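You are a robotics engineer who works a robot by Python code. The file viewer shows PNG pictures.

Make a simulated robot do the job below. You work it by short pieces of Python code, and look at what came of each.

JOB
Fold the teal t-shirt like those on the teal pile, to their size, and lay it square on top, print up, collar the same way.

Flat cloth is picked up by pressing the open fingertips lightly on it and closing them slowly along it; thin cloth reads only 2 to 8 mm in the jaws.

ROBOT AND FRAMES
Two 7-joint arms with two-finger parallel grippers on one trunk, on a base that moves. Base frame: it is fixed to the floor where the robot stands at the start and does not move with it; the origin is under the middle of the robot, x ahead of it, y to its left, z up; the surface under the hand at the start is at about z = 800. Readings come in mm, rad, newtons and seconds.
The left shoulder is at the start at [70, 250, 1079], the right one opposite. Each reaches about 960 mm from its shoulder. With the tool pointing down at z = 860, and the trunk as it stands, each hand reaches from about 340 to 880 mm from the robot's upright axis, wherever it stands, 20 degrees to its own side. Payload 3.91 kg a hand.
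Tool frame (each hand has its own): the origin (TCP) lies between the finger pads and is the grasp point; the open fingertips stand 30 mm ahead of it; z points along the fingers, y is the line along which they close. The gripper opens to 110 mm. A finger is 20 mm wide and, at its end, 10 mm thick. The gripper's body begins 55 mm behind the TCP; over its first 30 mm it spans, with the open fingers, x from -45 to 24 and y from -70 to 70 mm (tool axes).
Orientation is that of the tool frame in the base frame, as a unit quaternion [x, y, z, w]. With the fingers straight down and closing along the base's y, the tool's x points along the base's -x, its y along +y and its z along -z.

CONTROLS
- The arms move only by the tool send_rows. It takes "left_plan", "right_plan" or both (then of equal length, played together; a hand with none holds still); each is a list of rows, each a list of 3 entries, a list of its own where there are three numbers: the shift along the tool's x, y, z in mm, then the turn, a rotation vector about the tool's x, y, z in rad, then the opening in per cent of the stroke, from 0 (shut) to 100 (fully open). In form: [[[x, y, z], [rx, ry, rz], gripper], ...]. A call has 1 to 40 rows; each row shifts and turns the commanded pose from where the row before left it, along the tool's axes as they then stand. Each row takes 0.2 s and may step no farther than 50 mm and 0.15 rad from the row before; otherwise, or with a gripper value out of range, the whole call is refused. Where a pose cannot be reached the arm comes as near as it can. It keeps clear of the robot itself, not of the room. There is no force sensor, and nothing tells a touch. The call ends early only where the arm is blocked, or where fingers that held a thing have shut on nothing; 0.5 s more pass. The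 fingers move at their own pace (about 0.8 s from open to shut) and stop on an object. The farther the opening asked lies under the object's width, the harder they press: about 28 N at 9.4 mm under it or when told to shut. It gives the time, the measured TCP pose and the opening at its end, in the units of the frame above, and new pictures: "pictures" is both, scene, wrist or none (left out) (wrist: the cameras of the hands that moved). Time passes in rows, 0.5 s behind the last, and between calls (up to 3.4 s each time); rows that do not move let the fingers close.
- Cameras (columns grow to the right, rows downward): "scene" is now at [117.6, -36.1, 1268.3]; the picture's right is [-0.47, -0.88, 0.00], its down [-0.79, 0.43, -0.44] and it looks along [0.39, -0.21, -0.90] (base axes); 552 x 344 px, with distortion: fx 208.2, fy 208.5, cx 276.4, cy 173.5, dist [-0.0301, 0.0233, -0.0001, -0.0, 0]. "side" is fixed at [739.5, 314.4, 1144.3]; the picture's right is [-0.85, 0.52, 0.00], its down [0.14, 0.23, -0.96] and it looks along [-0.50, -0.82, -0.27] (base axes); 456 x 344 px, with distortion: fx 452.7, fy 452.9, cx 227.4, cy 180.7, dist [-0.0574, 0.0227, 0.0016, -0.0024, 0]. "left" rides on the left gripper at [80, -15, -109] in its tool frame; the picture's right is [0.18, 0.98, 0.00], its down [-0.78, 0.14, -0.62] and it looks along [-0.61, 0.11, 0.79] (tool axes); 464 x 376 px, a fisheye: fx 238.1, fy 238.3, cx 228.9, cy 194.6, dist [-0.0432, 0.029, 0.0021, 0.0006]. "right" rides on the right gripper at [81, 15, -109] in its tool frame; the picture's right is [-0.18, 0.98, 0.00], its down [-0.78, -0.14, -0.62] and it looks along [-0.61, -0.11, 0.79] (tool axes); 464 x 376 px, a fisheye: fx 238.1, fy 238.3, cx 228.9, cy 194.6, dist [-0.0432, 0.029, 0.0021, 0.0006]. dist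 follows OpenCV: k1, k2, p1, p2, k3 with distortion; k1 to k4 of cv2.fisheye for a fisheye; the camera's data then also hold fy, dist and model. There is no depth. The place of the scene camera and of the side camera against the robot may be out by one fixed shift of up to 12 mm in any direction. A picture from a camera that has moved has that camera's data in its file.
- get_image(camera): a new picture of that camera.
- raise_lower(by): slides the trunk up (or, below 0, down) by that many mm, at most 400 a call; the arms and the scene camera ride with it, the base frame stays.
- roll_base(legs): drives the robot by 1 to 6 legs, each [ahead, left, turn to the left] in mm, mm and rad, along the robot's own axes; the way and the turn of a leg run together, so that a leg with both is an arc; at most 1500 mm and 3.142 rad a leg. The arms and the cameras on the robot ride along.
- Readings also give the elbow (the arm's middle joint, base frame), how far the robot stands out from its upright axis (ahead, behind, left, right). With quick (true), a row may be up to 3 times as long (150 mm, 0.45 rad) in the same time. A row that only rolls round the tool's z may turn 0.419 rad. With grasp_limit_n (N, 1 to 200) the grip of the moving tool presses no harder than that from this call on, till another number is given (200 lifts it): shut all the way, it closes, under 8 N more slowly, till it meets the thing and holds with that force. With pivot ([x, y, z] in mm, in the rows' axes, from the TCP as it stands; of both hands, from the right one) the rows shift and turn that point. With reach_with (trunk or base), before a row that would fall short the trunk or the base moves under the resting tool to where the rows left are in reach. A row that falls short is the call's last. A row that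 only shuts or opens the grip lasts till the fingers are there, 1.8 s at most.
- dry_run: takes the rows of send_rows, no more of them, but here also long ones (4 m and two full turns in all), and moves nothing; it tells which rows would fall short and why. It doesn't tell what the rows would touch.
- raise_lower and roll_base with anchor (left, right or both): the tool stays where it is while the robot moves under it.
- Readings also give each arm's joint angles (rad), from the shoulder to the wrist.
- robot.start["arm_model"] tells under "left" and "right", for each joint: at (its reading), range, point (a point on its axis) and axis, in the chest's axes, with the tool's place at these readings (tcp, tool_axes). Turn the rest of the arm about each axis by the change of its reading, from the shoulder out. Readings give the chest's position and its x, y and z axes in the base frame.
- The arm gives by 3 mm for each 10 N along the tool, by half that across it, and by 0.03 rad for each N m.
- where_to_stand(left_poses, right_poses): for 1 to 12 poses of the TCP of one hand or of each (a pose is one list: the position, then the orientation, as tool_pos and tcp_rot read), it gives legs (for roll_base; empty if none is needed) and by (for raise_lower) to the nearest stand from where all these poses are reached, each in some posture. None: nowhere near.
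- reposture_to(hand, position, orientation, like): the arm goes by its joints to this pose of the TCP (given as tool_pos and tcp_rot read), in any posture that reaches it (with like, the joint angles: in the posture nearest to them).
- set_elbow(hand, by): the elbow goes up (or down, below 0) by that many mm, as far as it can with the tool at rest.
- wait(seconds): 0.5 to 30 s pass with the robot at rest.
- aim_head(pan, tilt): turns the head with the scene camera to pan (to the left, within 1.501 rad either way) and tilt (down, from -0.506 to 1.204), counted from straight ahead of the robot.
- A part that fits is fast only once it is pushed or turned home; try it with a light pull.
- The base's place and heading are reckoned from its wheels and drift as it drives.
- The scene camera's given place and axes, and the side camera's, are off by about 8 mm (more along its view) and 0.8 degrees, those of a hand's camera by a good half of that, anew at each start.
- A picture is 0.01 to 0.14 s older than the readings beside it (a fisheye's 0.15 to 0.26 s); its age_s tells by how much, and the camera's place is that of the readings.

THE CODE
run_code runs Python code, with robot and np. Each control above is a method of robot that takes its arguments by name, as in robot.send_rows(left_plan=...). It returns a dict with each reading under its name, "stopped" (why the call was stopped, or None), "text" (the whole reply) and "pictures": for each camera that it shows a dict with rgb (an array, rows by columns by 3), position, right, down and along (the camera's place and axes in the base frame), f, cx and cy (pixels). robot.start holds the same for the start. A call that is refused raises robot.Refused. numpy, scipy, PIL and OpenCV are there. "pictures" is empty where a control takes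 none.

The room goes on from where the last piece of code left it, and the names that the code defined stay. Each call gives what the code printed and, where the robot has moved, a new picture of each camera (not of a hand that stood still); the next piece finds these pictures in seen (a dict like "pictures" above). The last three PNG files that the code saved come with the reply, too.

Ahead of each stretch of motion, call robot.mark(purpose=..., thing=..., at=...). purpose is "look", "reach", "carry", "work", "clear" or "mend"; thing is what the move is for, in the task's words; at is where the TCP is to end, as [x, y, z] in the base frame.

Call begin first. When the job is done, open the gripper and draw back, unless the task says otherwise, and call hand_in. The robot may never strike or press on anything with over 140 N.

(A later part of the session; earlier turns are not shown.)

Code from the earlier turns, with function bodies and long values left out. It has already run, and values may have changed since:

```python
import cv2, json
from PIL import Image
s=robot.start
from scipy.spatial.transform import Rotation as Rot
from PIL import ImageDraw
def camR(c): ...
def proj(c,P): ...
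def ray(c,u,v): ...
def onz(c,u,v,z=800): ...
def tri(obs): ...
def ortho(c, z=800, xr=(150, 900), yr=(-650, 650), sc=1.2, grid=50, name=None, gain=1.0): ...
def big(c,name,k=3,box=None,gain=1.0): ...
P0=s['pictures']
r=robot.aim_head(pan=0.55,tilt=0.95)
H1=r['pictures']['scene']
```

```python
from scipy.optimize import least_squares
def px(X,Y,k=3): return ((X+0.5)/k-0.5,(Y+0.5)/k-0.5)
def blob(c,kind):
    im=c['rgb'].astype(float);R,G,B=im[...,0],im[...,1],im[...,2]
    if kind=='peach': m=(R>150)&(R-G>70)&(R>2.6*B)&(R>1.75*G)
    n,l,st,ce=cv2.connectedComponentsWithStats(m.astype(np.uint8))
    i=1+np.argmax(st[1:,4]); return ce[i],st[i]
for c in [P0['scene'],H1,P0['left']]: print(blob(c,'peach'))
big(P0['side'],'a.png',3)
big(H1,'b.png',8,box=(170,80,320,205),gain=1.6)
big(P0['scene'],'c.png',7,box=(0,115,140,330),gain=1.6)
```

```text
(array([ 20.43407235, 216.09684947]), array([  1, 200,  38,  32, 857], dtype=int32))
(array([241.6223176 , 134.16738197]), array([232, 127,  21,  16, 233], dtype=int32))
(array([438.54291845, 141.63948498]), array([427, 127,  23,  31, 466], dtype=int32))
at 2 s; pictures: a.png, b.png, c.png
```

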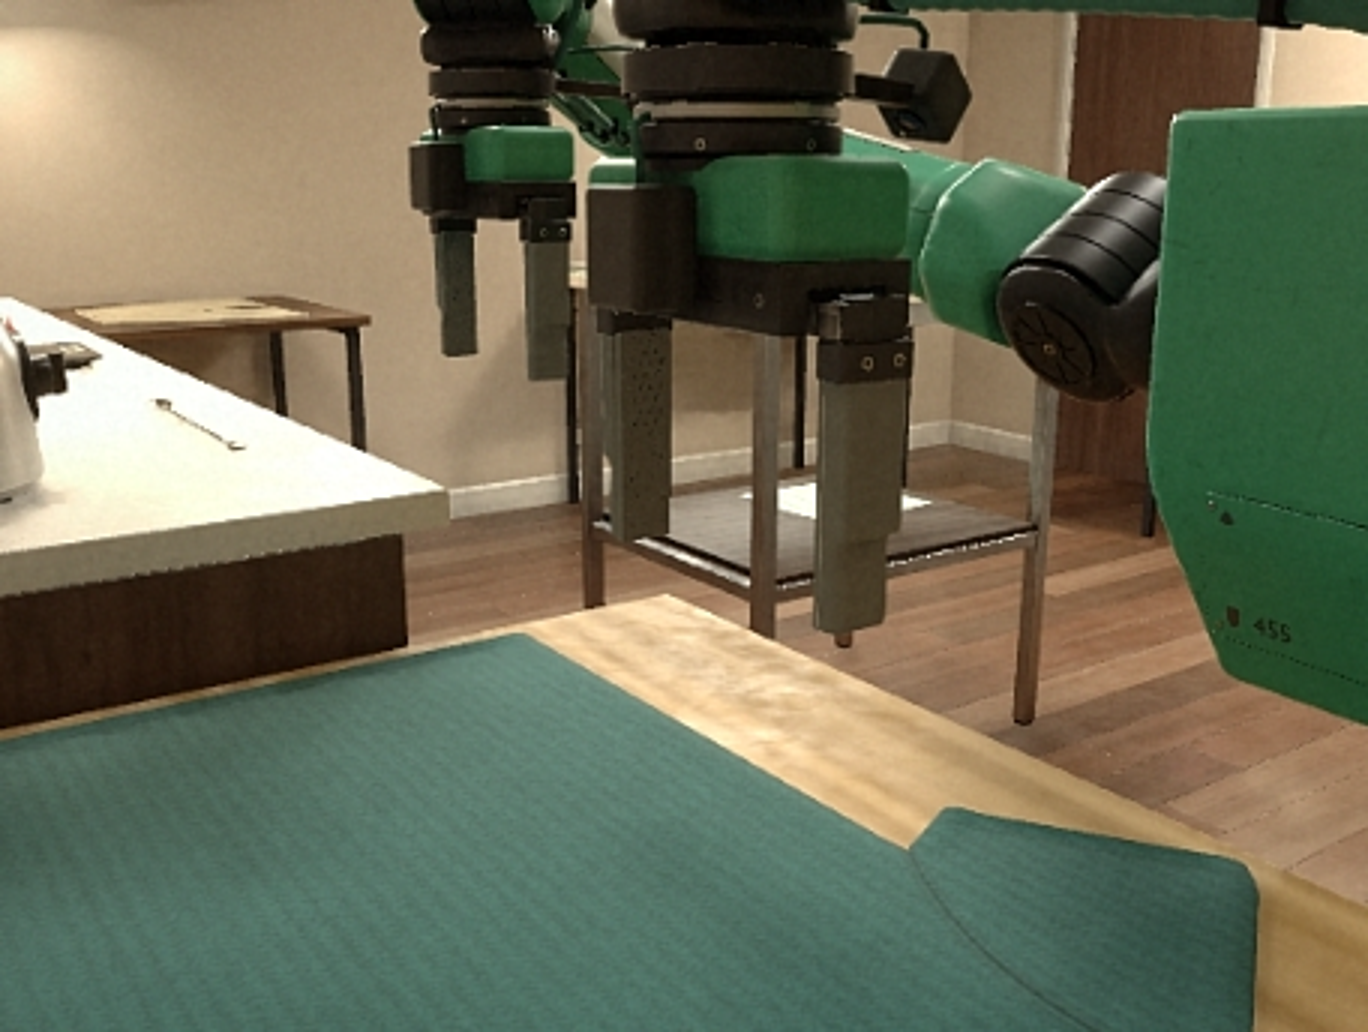

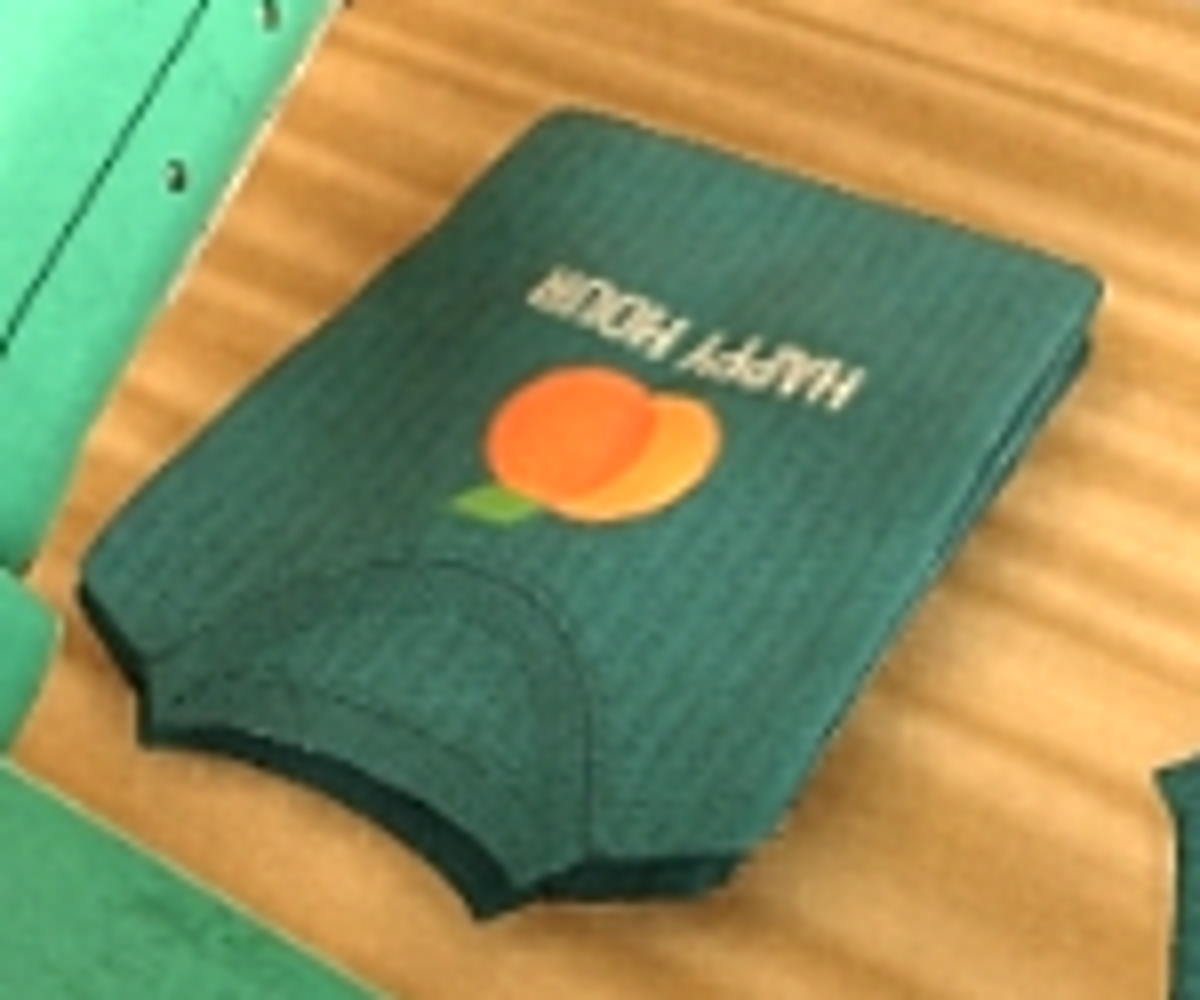

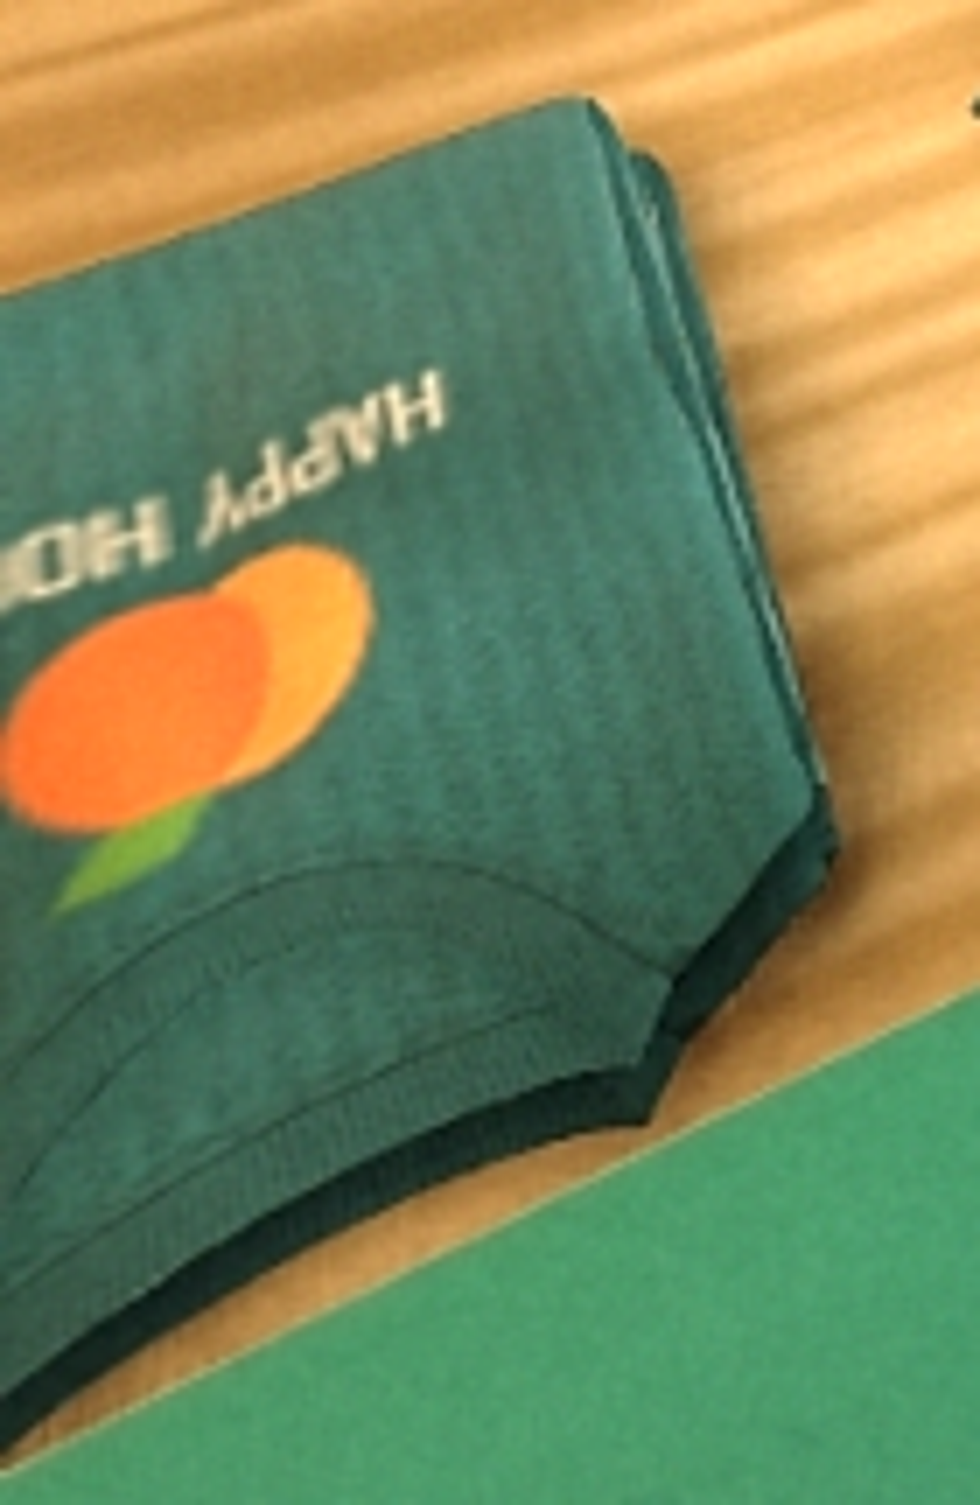

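```python
def toolT(r,h): return np.array(r[h+'_tool_pos'],float),Rot.from_quat(r[h+'_tcp_rot']).as_matrix()
def corr(c,p):
    R=camR(c); R2=Rot.from_rotvec(p[3:6]).as_matrix()@R
    d=dict(c); d['position']=np.asarray(c['position'],float)+R.T@p[:3]; d['right'],d['down'],d['along']=R2
    return d
views={'s0':('scene',P0['scene']),'s1':('scene',H1),'l0':('left',P0['left']),'r0':('right',P0['right']),'d0':('side',P0['side'])}
OBS=[]
def add(v,**k):
    for n,p in k.items(): OBS.append((v,n,p))
add('s0',cF=px(417,391),cN=px(463,519),aF=px(633,184),aN=px(873,523),hF=px(936,77),hN=px(1224,326),sF=px(499,151),mF=px(441,279),mN=px(592,619),
    Pleaf=(50/7-.4,115+918/7-.4),Ppeach=(20.4,216.1),PcR=(640/7-.4,115+1065/7-.4),PfR=(590/7-.4,115+98/7-.4),Kc=px(1312,192),Kb=px(1296,215))
add('s1',cF=px(1000,426),cN=px(943,529),aF=px(1310,418),aN=px(1248,893),sF=px(1218,319),tF=px(1332,394),mN=px(947,682),mF=px(1086,372),
    Pleaf=(170+443/8-.44,80+510/8-.44),Ppeach=(241.6,134.2),PcR=(170+518/8-.44,80+888/8-.44),PfR=(170+1100/8-.44,80+280/8-.44),PfL=(170+556/8-.44,80+106/8-.44))
add('l0',cN=px(1014,272),aF=px(468,674),hF=px(52,603),mF=px(793,666),Ppeach=(438.5,141.6),Pleaf=px(1368,360),PcR=px(1310,124),PfL=px(1298,636))
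add('r0',hN=px(316,183),aN=px(1083,20),cF=px(1353,471),cN=px(1390,295),Kc=px(145,335),Kb=px(176,316))
add('d0',hN=px(523,632),aN=px(908,850),tN=px(947,806),sN=px(1257,866),Kc=px(447,491),Kb=px(448,524))
# fingertip centres as known points
KN=[]
pl,Rl=toolT(s,'left');pr,Rr=toolT(s,'right')
KN+=[('d0',pl+Rl@[0,60,30],px(850,628)),('d0',pl+Rl@[0,-60,30],px(640,538)),('d0',pr+Rr@[0,60,30],px(547,378)),('d0',pr+Rr@[0,-60,30],px(459,355))]
KN+=[('s0',pl+Rl@[10,60,30],px(437,231)),('s0',pl+Rl@[10,-60,30],px(638,167)),('s1',pl+Rl@[10,60,30],px(1169,366)),('s1',pl+Rl@[10,-60,30],px(1386,442))]
KN+=[('l0',pl+Rl@[10,-60,30],px(425,409)),('l0',pl+Rl@[10,60,30],px(960,495)),('r0',pr+Rr@[10,-60,30],px(398,490)),('r0',pr+Rr@[10,60,30],px(938,398))]
cams=['scene','left','right','side']
def BA(verbose=True):
    names=sorted({n for v,n,p in OBS})
    X0=[]
    for n in names:
        v,_,p=[o for o in OBS if o[1]==n][0]
        X0.append(onz(views[v][1],*p,800 if n[0].islower() else 840))
    x0=np.r_[np.zeros(24),800,np.ravel(X0)]
    def res(x):
        C={k:x[6*i:6*i+6] for i,k in enumerate(cams)}
        V={v:corr(c,C[k]) for v,(k,c) in views.items()}
        X=dict(zip(names,x[25:].reshape(-1,3)));r=[]
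        for v,n,p in OBS: r+=list((proj(V[v],X[n])[0]-p)/0.8)
        for v,Pk,p in KN:
            dist=np.linalg.norm(Pk-V[v]['position']); e=1.0 if v[0] in 'lr' else np.hypot(0.8,2.5*V[v]['f']/dist)
            r+=list((proj(V[v],Pk)[0]-p)/e)
        for k in cams:
            a,b=(8,0.012) if k in('scene','side') else (3.5,0.007)
            r+=list(C[k][:3]/a)+list(C[k][3:]/b)
        for n in names:
            if n[0].islower(): r.append((X[n][2]-x[24])/0.7)
        r.append((x[24]-801)/5)
        return np.array(r)
    o=least_squares(res,x0,loss='soft_l1',x_scale='jac')
    x=o.x; C={k:x[6*i:6*i+6] for i,k in enumerate(cams)}; X=dict(zip(names,x[25:].reshape(-1,3)))
    if verbose:
        print('z',x[24],'cost',o.cost)
        for k in cams: print(k,np.round(C[k][:3],1),np.round(C[k][3:],4))
        for n in names: print(n,np.round(X[n],1),[(v,np.round(proj(corr(views[v][1],C[views[v][0]]),X[n])[0]-p,1).tolist()) for v,m,p in OBS if m==n])
        for v,Pk,p in KN: print(v,np.round(proj(corr(views[v][1],C[views[v][0]]),Pk)[0]-p,1))
    return C,X,x[24]
C,X,ZT=BA()
```

```text
z 801.288761468239 cost 21.854872257582805
scene [-7.7  9.6  5.4] [-0.0079 -0.0039  0.0043]
left [-1.7  1.3  7.1] [-0.0043  0.002   0.0011]
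right [ 1.3 -1.3  7.8] [ 0.0183 -0.0167 -0.0193]
side [ 0.5 -0.   6. ] [-0.0004 -0.014  -0.0027]
Kb [ 352.8 -634.4  880.6] [('s0', [-0.2, 1.0]), ('r0', [-0.1, 0.3]), ('d0', [0.2, -0.4])]
Kc [ 352.8 -634.1  905.6] [('s0', [1.0, 0.1]), ('r0', [0.5, 0.2]), ('d0', [0.1, 0.0])]
PcR [298.  280.  818.8] [('s0', [0.0, 0.1]), ('s1', [0.1, 0.0]), ('l0', [0.0, 0.0])]
PfL [628.6 517.4 831.5] [('s1', [0.0, 0.1]), ('l0', [0.1, 0.1])]
PfR [670.9 260.2 812.9] [('s0', [0.0, 0.0]), ('s1', [0.0, -0.0])]
Pleaf [405.2 396.6 834.8] [('s0', [0.2, 0.1]), ('s1', [-0.1, -0.7]), ('l0', [0.0, -0.0])]
Ppeach [463.4 382.5 829.9] [('s0', [0.3, -0.1]), ('s1', [-0.5, -0.5]), ('l0', [0.1, 0.0])]
aF [ 795.2 -139.9  801.3] [('s0', [-0.1, -0.4]), ('s1', [-0.8, -0.1]), ('l0', [-0.5, -0.2])]
aN [ 297.4 -166.3  801. ] [('s0', [0.1, -0.1]), ('s1', [0.0, 0.3]), ('r0', [0.7, 0.1]), ('d0', [-0.2, -0.3])]
cF [609.8 137.  801.4] [('s0', [-0.2, 0.3]), ('s1', [0.0, -0.2]), ('r0', [-1.0, -0.2])]
cN [456.9 130.5 801.3] [('s0', [0.1, 0.6]), ('s1', [-0.0, 0.2]), ('l0', [-0.3, -0.1]), ('r0', [0.8, 1.4])]
hF [ 810.7 -555.7  801.3] [('s0', [0.1, 0.2]), ('l0', [0.1, 0.1])]
hN [ 320.  -577.4  801.5] [('s0', [0.1, 0.6]), ('r0', [-0.1, 0.2]), ('d0', [0.0, 0.8])]
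mF [744.4  84.9 801.2] [('s0', [-0.0, -0.0]), ('s1', [0.7, -0.5]), ('l0', [0.3, -0.3])]
mN [326.4  63.8 801.3] [('s0', [-0.1, 0.3]), ('s1', [0.3, -0.1])]
sF [922.5 -21.9 801.3] [('s0', [0.1, -0.1]), ('s1', [-0.1, 0.0])]
sN [158.6 -54.8 801.3] [('d0', [0.0, -0.0])]
tF [ 849.4 -157.9  801.3] [('s1', [-0.0, 0.0])]
tN [ 246.  -192.   801.3] [('d0', [0.0, 0.0])]
d0 [0.6 0.7]
d0 [-1.   0.1]
d0 [0.6 0.6]
d0 [-0.1 -0.6]
s0 [-0.5 -0.7]
s0 [-1.  -0.2]
s1 [-0.3 -0.5]
s1 [-1. -1.]
l0 [0.3 0.1]
l0 [-0.3  0.2]
r0 [0.  0.1]
r0 [-0.3 -2.1]
at 2 s; pictures: none, as the robot has not moved
```

```python
def cc(c,k): return corr(c,C[k])
ortho(cc(H1,'scene'),z=828,xr=(230,720),yr=(180,600),sc=2.4,name='o1.png',gain=1.5)
ortho(cc(P0['left'],'left'),z=828,xr=(230,720),yr=(180,600),sc=2.4,name='o2.png',gain=1.5)
ortho(cc(P0['scene'],'scene'),z=801,xr=(230,1020),yr=(-700,480),sc=1.3,name='o3.png',gain=1.2)
```

```text
at 2 s; pictures: o1.png, o2.png, o3.png
```

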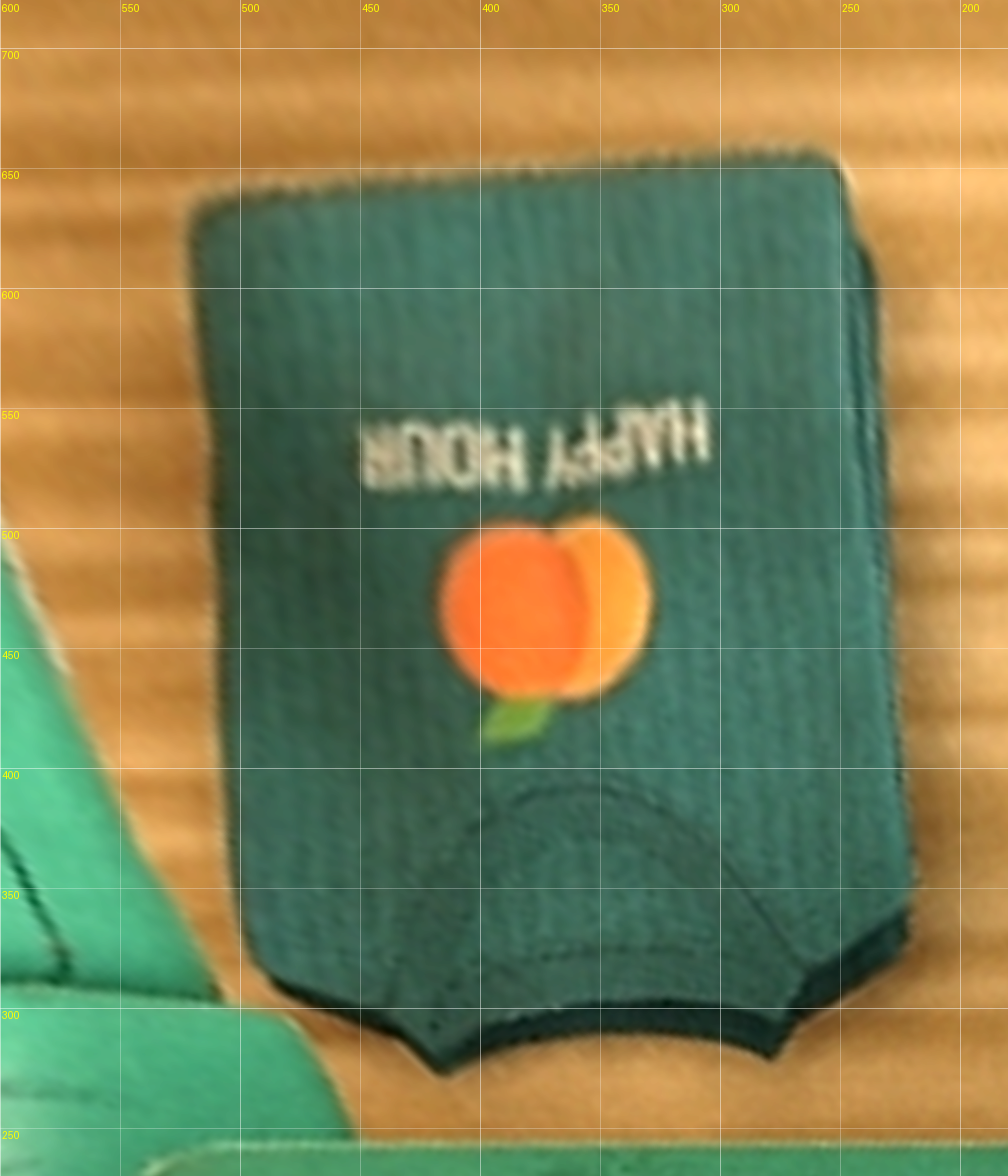

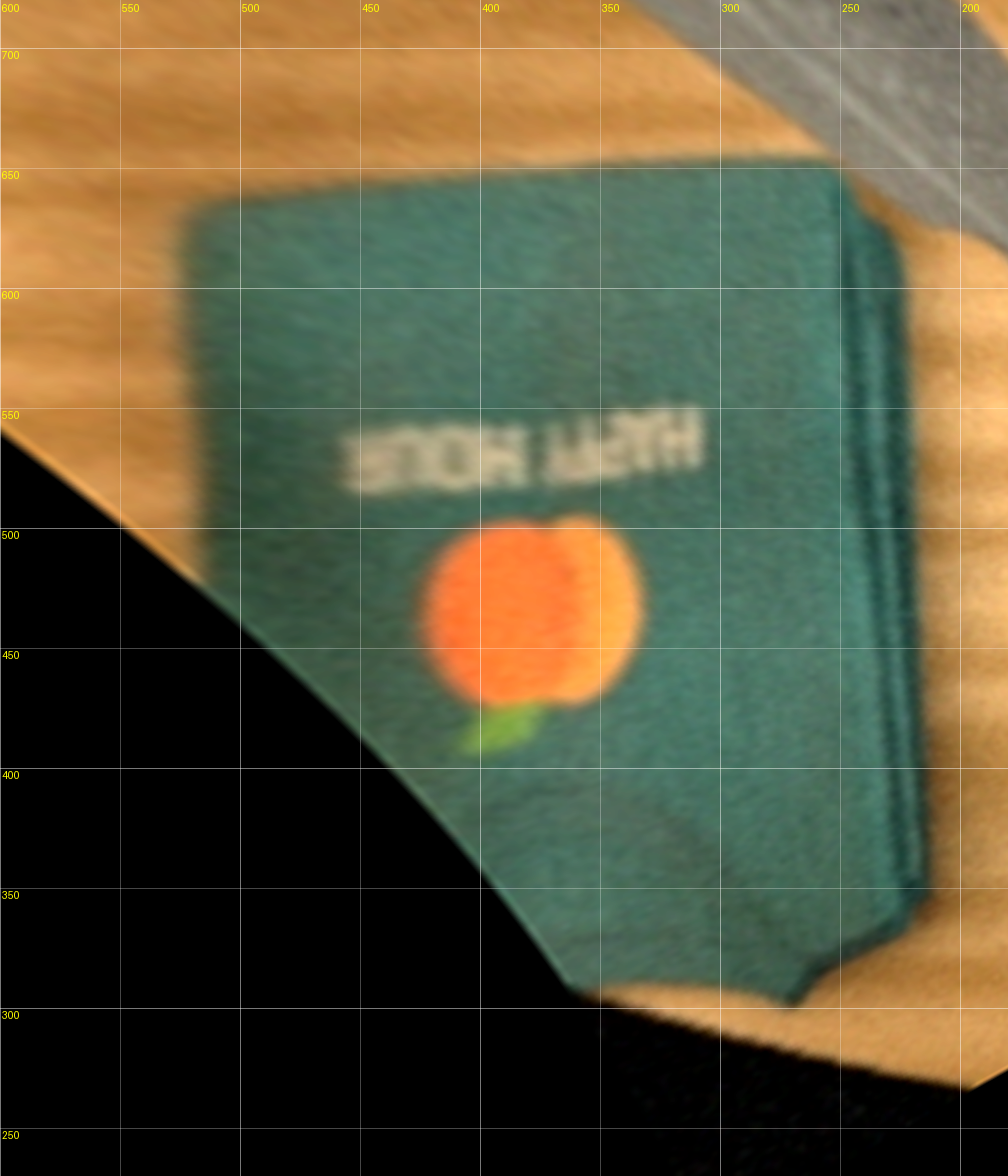

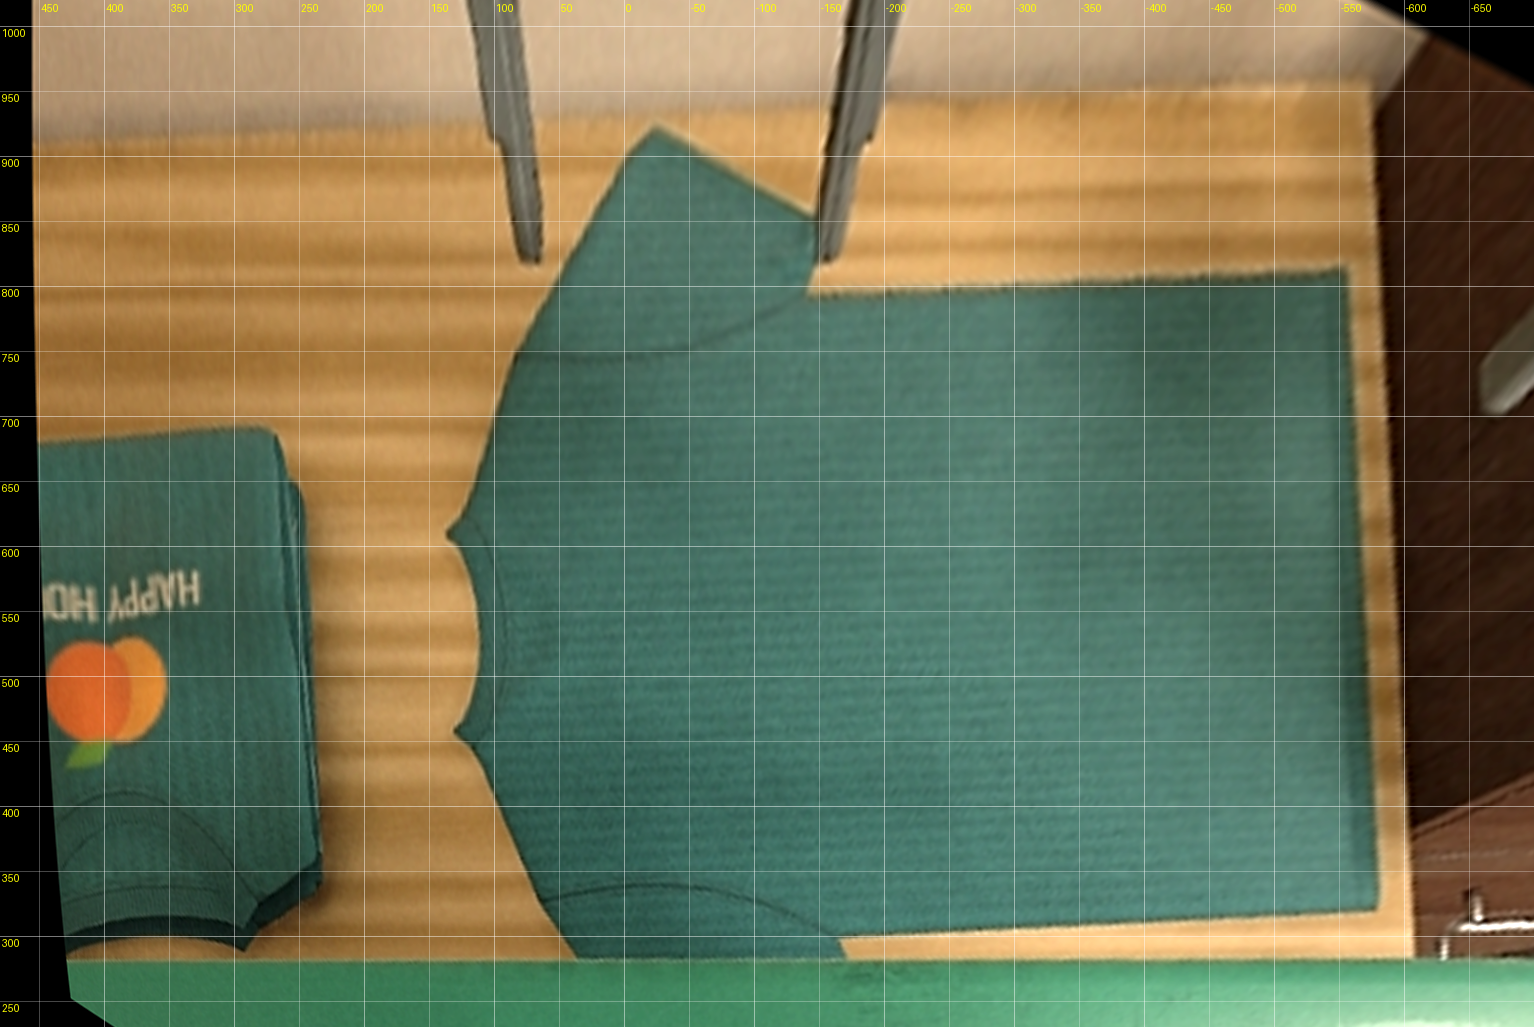

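```python
AM=s['arm_model']
def fk(h,q,chain=False):
    m=AM[h];R=np.eye(3);t=np.zeros(3);pts=[];axs=[]
    for i in range(7):
        a=np.array(m['axis'][i]);a=a/np.linalg.norm(a);p=np.array(m['point'][i])
        pts.append(R@p+t);axs.append(R@a)
        Ri=Rot.from_rotvec(a*(q[i]-m['at'][i])).as_matrix()
        t=t+R@(p-Ri@p);R=R@Ri
    P=R@np.array(m['tcp'])+t;T=R@np.array(m['tool_axes']).T
    return (P,T,np.array(pts),np.array(axs)) if chain else (P,T)
def ik(h,P,T,q0,base=(0,0,0),dz=0,it=60):
    Rz=Rot.from_euler('z',base[2]).as_matrix();ch=np.array([base[0],base[1],1079+dz])+Rz@[3.5,0,0]
    Pd=Rz.T@(np.asarray(P)-ch);Td=Rz.T@T;q=np.array(q0,float);rg=np.array(AM[h]['range'])
    for k in range(it):
        p,t,pts,ax=fk(h,q,True)
        e=np.r_[(Pd-p)/300,Rot.from_matrix(Td@t.T).as_rotvec()]
        if np.linalg.norm(e)<1e-4: break
        J=np.vstack([np.cross(ax,p-pts).T/300,ax.T])
        act=np.ones(7)
        for _ in range(3):
            Ja=J*act;dq=Ja.T@np.linalg.solve(Ja@Ja.T+0.002*np.eye(6),e)
            hit=((q+dq<rg[:,0]+.03)&(dq<0))|((q+dq>rg[:,1]-.03)&(dq>0))
            if not (hit&(act>0)).any(): break
            act[hit]=0
        dq*=min(1,0.3/max(1e-9,np.abs(dq).max()));q=np.clip(q+dq,rg[:,0]+.02,rg[:,1]-.02)
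    p,t,pts,ax=fk(h,q,True)
    return q,np.linalg.norm(Pd-p),np.linalg.norm(Rot.from_matrix(Td@t.T).as_rotvec()),pts@Rz.T+ch
R0=np.diag([-1.,1,-1])
def ori(yaw=0,tilt=0,tdir=0):
    # yaw about z (deg); then fingers lean by tilt (deg) toward the horizontal direction tdir (deg)
    d=np.radians(tdir);ax=np.array([np.sin(d),-np.cos(d),0])
    return Rot.from_rotvec(ax*np.radians(tilt)).as_matrix()@Rot.from_euler('z',yaw,degrees=True).as_matrix()@R0
def quat(T): return Rot.from_matrix(T).as_quat().tolist()
print(ori(0,30,0)[:,2])
for P in ([1100,250,860],[1000,250,860],[900,250,860]):
    print(P,robot.where_to_stand(left_poses=[P+quat(ori())])['text'])
print(robot.where_to_stand(left_poses=[[890,-40,831]+quat(ori())],right_poses=[[800,-535,831]+quat(ori(-90))])['text'])
print(robot.where_to_stand(left_poses=[[890,-40,831]+quat(ori(0,20))],right_poses=[[800,-535,831]+quat(ori(0,0))])['text'])
print(robot.where_to_stand(left_poses=[[190,-80,831]+quat(ori(0,0)),[620,-60,840]+quat(ori())],right_poses=[[330,-555,831]+quat(ori(-90)),[540,-545,840]+quat(ori(-90))])['text'])
d=cc(P0['side'],'side')
for p in [(1222,672),(1150,460),(1172,115),(1368,720)]:
    r_=ray(d,*px(*p))
    print(p,[np.round(d['position']+r_*(y-d['position'][1])/r_[1]) for y in (-150,-100,-50)])
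```

```text
[ 0.5        0.        -0.8660254]
[1100, 250, 860] legs: None
by: None
[1000, 250, 860] legs: [[150.0, 0.0, 0.0], [0.0, 0.0, -0.262]]
by: 0.0
[900, 250, 860] legs: [[150.0, 0.0, 0.0], [0.0, 0.0, -0.262]]
by: 0.0
legs: [[150.0, -225.0, 0.0], [0.0, 0.0, -0.262]]
by: 0.0
legs: [[150.0, -225.0, 0.0]]
by: 0.0
legs: [[75.0, 0.0, 0.0]]
by: 200.0
(1222, 672) [array([  70., -150.,  858.]), array([ 142., -100.,  889.]), array([215., -50., 920.])]
(1150, 460) [array([ 154., -150.,  995.]), array([ 217., -100., 1011.]), array([ 280.,  -50., 1027.])]
(1172, 115) [array([ 159., -150., 1171.]), array([ 222., -100., 1168.]), array([ 285.,  -50., 1165.])]
(1368, 720) [array([ -99., -150.,  789.]), array([  -8., -100.,  828.]), array([ 83., -50., 866.])]
at 2 s; pictures: scene, side
```

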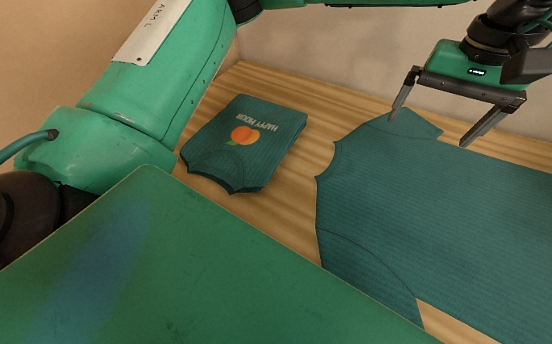

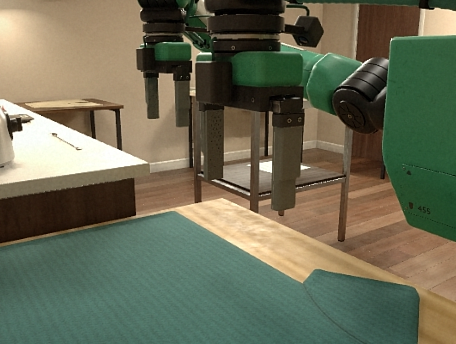

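```python
ang=np.radians(2.6); eu=np.array([np.cos(ang),np.sin(ang),0]); ev=np.array([np.sin(ang),-np.cos(ang),0]); O=np.array([533.4,133.8,0])
def uv(p): d=np.asarray(p,float)[:2]-O[:2]; return np.round([d@eu[:2],d@ev[:2]],1)
def W(u,v,z): return O+u*eu+v*ev+np.array([0,0,z])
for n in X:
    if n[0].islower(): print(n,uv(X[n]))
print('toaster',onz(d,*px(40,485),905),'spoon',onz(d,*px(238,446),905))
def chain(h,poses,base,dz=0,q=None):
    q=s[h+'_joint angles'] if q is None else q
    for P,T in poses:
        q,e,er,pts=ik(h,P,T,q,base,dz)
        print('  ',h,np.round(P),'err',round(e,1),round(er,3),np.round(q,2),'elbow',np.round(pts[3]))
    return q
for base,dz in [((-130,-230,0),0),((-100,-230,0),60)]:
  for yl in (-90,90):
    print(base,dz,yl)
    chain('left',[(np.array([350,-200,1000]),ori(yl/2)),(W(-345,185,831),ori(yl)),(W(-140,185,990),ori(yl,15,180)),(W(50,185,840),ori(yl,35,180))],base,dz)
  chain('right',[(np.array([320,-600,1000]),ori(-45)),(W(-210,680,831),ori(-90)),(W(-140,680,880),ori(-90,15,180)),(W(-70,680,840),ori(-90,35,180))],base,dz)
```

```text
aF [249.1 285.2]
aN [-249.3  289.1]
cF [76.5  0.3]
cN [-76.6  -0.2]
hF [245.7 701.4]
hN [-245.5  700.8]
mF [208.6  58.4]
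mN [-210.    60.5]
sF [381.7 173.2]
sN [-383.   171.4]
tF [302.4 305.7]
tN [-301.9  312.4]
toaster [ 614.11427092 -827.43943967  905.        ] spoon [ 441.44262337 -898.43764193  905.        ]
(-130, -230, 0) 0 -90
   left [ 350 -200 1000] err 0.0 0.0 [ 1.74  0.42 -1.47  1.91 -1.36  1.68 -2.42] elbow [ 308.  165. 1146.]
   left [197. -67. 831.] err 153.9 0.726 [ 1.38  0.24 -1.51  1.91 -1.39  1.99 -2.42] elbow [ 326.   96. 1005.]
   left [402. -57. 990.] err 173.8 0.541 [ 1.39  0.5  -1.01  2.16 -1.2   1.99 -2.42] elbow [ 295.  200. 1026.]
   left [592. -49. 840.] err 242.9 1.001 [ 1.31  0.46 -1.12  1.55 -1.14  1.99 -2.42] elbow [296. 183. 993.]
(-130, -230, 0) 0 90
   left [ 350 -200 1000] err 0.0 0.0 [ 1.87  0.42 -1.61  1.91 -1.29  1.56 -0.88] elbow [ 297.  167. 1188.]
   left [197. -67. 831.] err 143.9 0.302 [ 1.05  0.53 -1.2   1.91 -1.71  1.97 -0.24] elbow [252. 208. 910.]
   left [402. -57. 990.] err 0.0 0.0 [ 1.51  0.65 -1.25  1.75 -1.31  1.97 -0.39] elbow [ 270.  248. 1067.]
   left [592. -49. 840.] err 0.0 0.0 [ 1.54  0.01 -2.24  0.26 -0.8   1.98 -1.35] elbow [ 339.    9. 1054.]
   right [ 320 -600 1000] err 0.0 0.0 [ 2.45  1.22 -2.27  2.11 -1.26  1.56 -1.57] elbow [  46. -849. 1189.]
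   right [ 354. -555.  831.] err 0.0 0.0 [ 2.11  1.01 -2.42  2.08 -1.49  1.11 -0.64] elbow [ 140. -809. 1184.]
   right [ 424. -552.  880.] err 0.0 0.0 [ 2.06  0.81 -2.33  1.7  -1.09  1.37 -0.93] elbow [ 199. -757. 1205.]
   right [ 494. -549.  840.] err 0.0 0.0 [ 1.8   0.53 -2.31  1.13 -0.85  1.69 -1.2 ] elbow [ 287. -667. 1147.]
(-100, -230, 0) 60 -90
   left [ 350 -200 1000] err 0.0 0.0 [ 1.67  0.43 -1.54  2.02 -1.45  1.59 -2.33] elbow [ 340.  170. 1179.]
   left [197. -67. 831.] err 163.7 0.225 [ 1.81 -0.04 -2.55  2.02 -1.66  0.74 -2.63] elbow [ 361.   -4. 1220.]
   left [402. -57. 990.] err 302.6 0.387 [ 1.81 -0.04 -2.55  1.96 -1.73  0.74 -2.63] elbow [ 361.   -4. 1220.]
   left [592. -49. 840.] err 221.2 0.936 [ 1.81 -0.04 -2.55  1.67 -1.62  0.74 -2.63] elbow [ 361.   -4. 1220.]
(-100, -230, 0) 60 90
   left [ 350 -200 1000] err 0.0 0.0 [ 1.8   0.43 -1.67  2.02 -1.39  1.48 -0.78] elbow [ 333.  169. 1222.]
   left [197. -67. 831.] err 124.7 0.26 [ 0.76  0.54 -1.12  2.02 -1.99  1.97 -0.26] elbow [218. 212. 889.]
   left [402. -57. 990.] err 0.0 0.0 [ 1.32  0.67 -1.16  1.87 -1.43  1.97 -0.34] elbow [ 286.  256. 1066.]
   left [592. -49. 840.] err 0.0 0.0 [ 1.35  0.19 -1.5   0.59 -1.47  1.98 -1.13] elbow [ 358.   78. 1056.]
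   right [ 320 -600 1000] err 0.0 0.0 [ 2.39  1.31 -2.33  2.24 -1.39  1.49 -1.52] elbow [  59. -861. 1216.]
   right [ 354. -555.  831.] err 0.0 0.0 [ 1.99  1.03 -2.45  2.13 -1.66  1.02 -0.54] elbow [ 174. -814. 1215.]
   right [ 424. -552.  880.] err 0.0 0.0 [ 1.98  0.84 -2.36  1.79 -1.18  1.26 -0.87] elbow [ 229. -768. 1239.]
   right [ 494. -549.  840.] err 0.0 0.0 [ 1.73  0.57 -2.32  1.22 -0.9   1.57 -1.16] elbow [ 312. -682. 1183.]
at 2 s; pictures: none, as the robot has not moved
```

```python
def ik(h,P,T,q0,base=(0,0,0),dz=0):
    Rz=Rot.from_euler('z',base[2]).as_matrix();ch=np.array([base[0],base[1],1079+dz])+Rz@[6.5,0,0]
    Pd=Rz.T@(np.asarray(P)-ch);Td=Rz.T@T;rg=np.array(AM[h]['range']);q0=np.clip(np.array(q0,float),rg[:,0]+.03,rg[:,1]-.03)
    def f(q):
        p,t=fk(h,q); return np.r_[(Pd-p)/300,Rot.from_matrix(Td@t.T).as_rotvec(),0.01*(q-q0)]
    q=least_squares(f,q0,bounds=(rg[:,0]+.02,rg[:,1]-.02),max_nfev=60).x
    p,t,pts,ax=fk(h,q,True)
    return q,np.linalg.norm(Pd-p),np.linalg.norm(Rot.from_matrix(Td@t.T).as_rotvec()),pts@Rz.T+ch
for base,dz in [((-130,-230,0),0),((-100,-230,0),60)]:
  for yl in (-90,90):
    print(base,dz,yl)
    chain('left',[(np.array([350,-200,1000]),ori(yl/2)),(W(-345,185,831),ori(yl)),(W(-140,185,990),ori(yl,15,180)),(W(50,185,840),ori(yl,35,180))],base,dz)
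```

```text
(-130, -230, 0) 0 -90
   left [ 350 -200 1000] err 0.0 0.0 [ 1.75  0.42 -1.48  1.91 -1.35  1.67 -2.41] elbow [ 310.  166. 1150.]
   left [197. -67. 831.] err 6.7 0.014 [ 1.77  0.75 -2.01  2.49 -1.71  1.27 -2.98] elbow [ 243.  281. 1131.]
   left [402. -57. 990.] err 81.3 0.283 [ 1.43  0.6  -1.11  1.96 -1.28  1.99 -2.98] elbow [ 282.  232. 1039.]
   left [592. -49. 840.] err 170.6 0.639 [ 1.23  0.45 -1.12  1.45 -1.38  1.99 -2.98] elbow [294. 179. 966.]
(-130, -230, 0) 0 90
   left [ 350 -200 1000] err 0.0 0.0 [ 1.87  0.42 -1.61  1.91 -1.29  1.56 -0.87] elbow [ 300.  167. 1188.]
   left [197. -67. 831.] err 6.7 0.014 [ 1.54  0.81 -1.78  2.49 -1.75  1.45  0.13] elbow [ 234.  297. 1067.]
   left [402. -57. 990.] err 0.0 0.0 [ 1.7   0.68 -1.51  1.76 -1.2   1.81 -0.44] elbow [ 263.  258. 1124.]
   left [592. -49. 840.] err 0.6 0.001 [ 1.52  0.07 -1.93  0.36 -1.08  1.99 -1.28] elbow [ 342.   31. 1052.]
(-100, -230, 0) 60 -90
   left [ 350 -200 1000] err 0.0 0.0 [ 1.7   0.43 -1.57  2.03 -1.44  1.57 -2.33] elbow [ 342.  170. 1187.]
   left [197. -67. 831.] err 12.1 0.023 [ 1.42  0.77 -1.92  2.49 -1.97  1.4  -2.94] elbow [ 269.  286. 1088.]
   left [402. -57. 990.] err 73.9 0.256 [ 1.3   0.61 -1.11  2.05 -1.38  1.99 -2.98] elbow [ 301.  236. 1058.]
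   left [592. -49. 840.] err 167.3 0.629 [ 1.15  0.45 -1.13  1.51 -1.46  1.99 -2.98] elbow [312. 180. 996.]
(-100, -230, 0) 60 90
   left [ 350 -200 1000] err 0.0 0.0 [ 1.77  0.43 -1.65  2.03 -1.4   1.5  -0.77] elbow [ 338.  170. 1213.]
   left [197. -67. 831.] err 12.1 0.023 [ 1.31  0.79 -1.8   2.49 -1.99  1.48  0.17] elbow [ 257.  293. 1060.]
   left [402. -57. 990.] err 0.0 0.0 [ 1.55  0.72 -1.46  1.88 -1.31  1.77 -0.37] elbow [ 286.  272. 1135.]
   left [592. -49. 840.] err 0.2 0.0 [ 1.38  0.21 -1.58  0.63 -1.38  1.95 -1.12] elbow [ 361.   84. 1063.]
at 2 s; pictures: none, as the robot has not moved
```

```python
robot.mark(purpose="reach",thing="teal t-shirt, near sleeve and hem corner",at=[197,-67,831])
r=robot.aim_head(pan=-0.15,tilt=0.95)
r=robot.roll_base(legs=[[-100,-106,0]])
print(r['text'])
S2=r['pictures']['scene']
print({k:v for k,v in S2.items() if k!='rgb'})
big(S2,'a.png')
ortho(cc(S2,'scene'),z=801,xr=(100,1020),yr=(-700,560),sc=1.2,name='o1.png',gain=1.2)
```

```text
t: 4.6
left_tool_pos: [403.1, -136.4, 1044.5]
left_tcp_rot: [-0.002, 1.0, 0.003, -0.004]
left_gripper_width: 110.0
left_joint angles: [1.862, 0.258, -1.499, 1.705, -1.265, 1.679, -1.663]
left_elbow: [344.1, 226.9, 1192.9]
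right_tool_pos: [312.2, -506.8, 1062.7]
right_tcp_rot: [-0.004, 1.0, -0.004, -0.005]
right_gripper_width: 110.0
right_joint angles: [2.576, 1.337, -2.161, 2.128, -1.185, 1.805, -2.379]
right_elbow: [36.9, -741.0, 1165.0]
trunk travel left (down, up): [-514.0, 426.0]
robot x, y, heading: [-96.8, -109.6, -0.003]
stands out: [550.0, 290.0, 390.0, 710.0]
chest position: [-95.9, -106.3, 1078.6]
chest axes: [[1.0, 0.0006, -0.0047], [-0.0006, 1.0, -0.0001], [0.0047, 0.0001, 1.0]]
head pan, tilt: [-0.148, 0.949]
{'position': array([  40. , -118.9, 1281.1]), 'right': array([-1.476e-01, -9.890e-01,  8.000e-04]), 'down': array([-0.8072,  0.12  , -0.5779]), 'along': array([ 0.5715, -0.0859, -0.8161]), 'f': 208.2, 'cx': 276.4, 'cy': 173.5, 'fy': 208.5, 'dist': array([-0.0301,  0.0233, -0.0001, -0.    ,  0.    ]), 'model': 'radial', 'age_s': 0.03}
at 5 s; pictures: scene, right, left, side, a.png, o1.png
```

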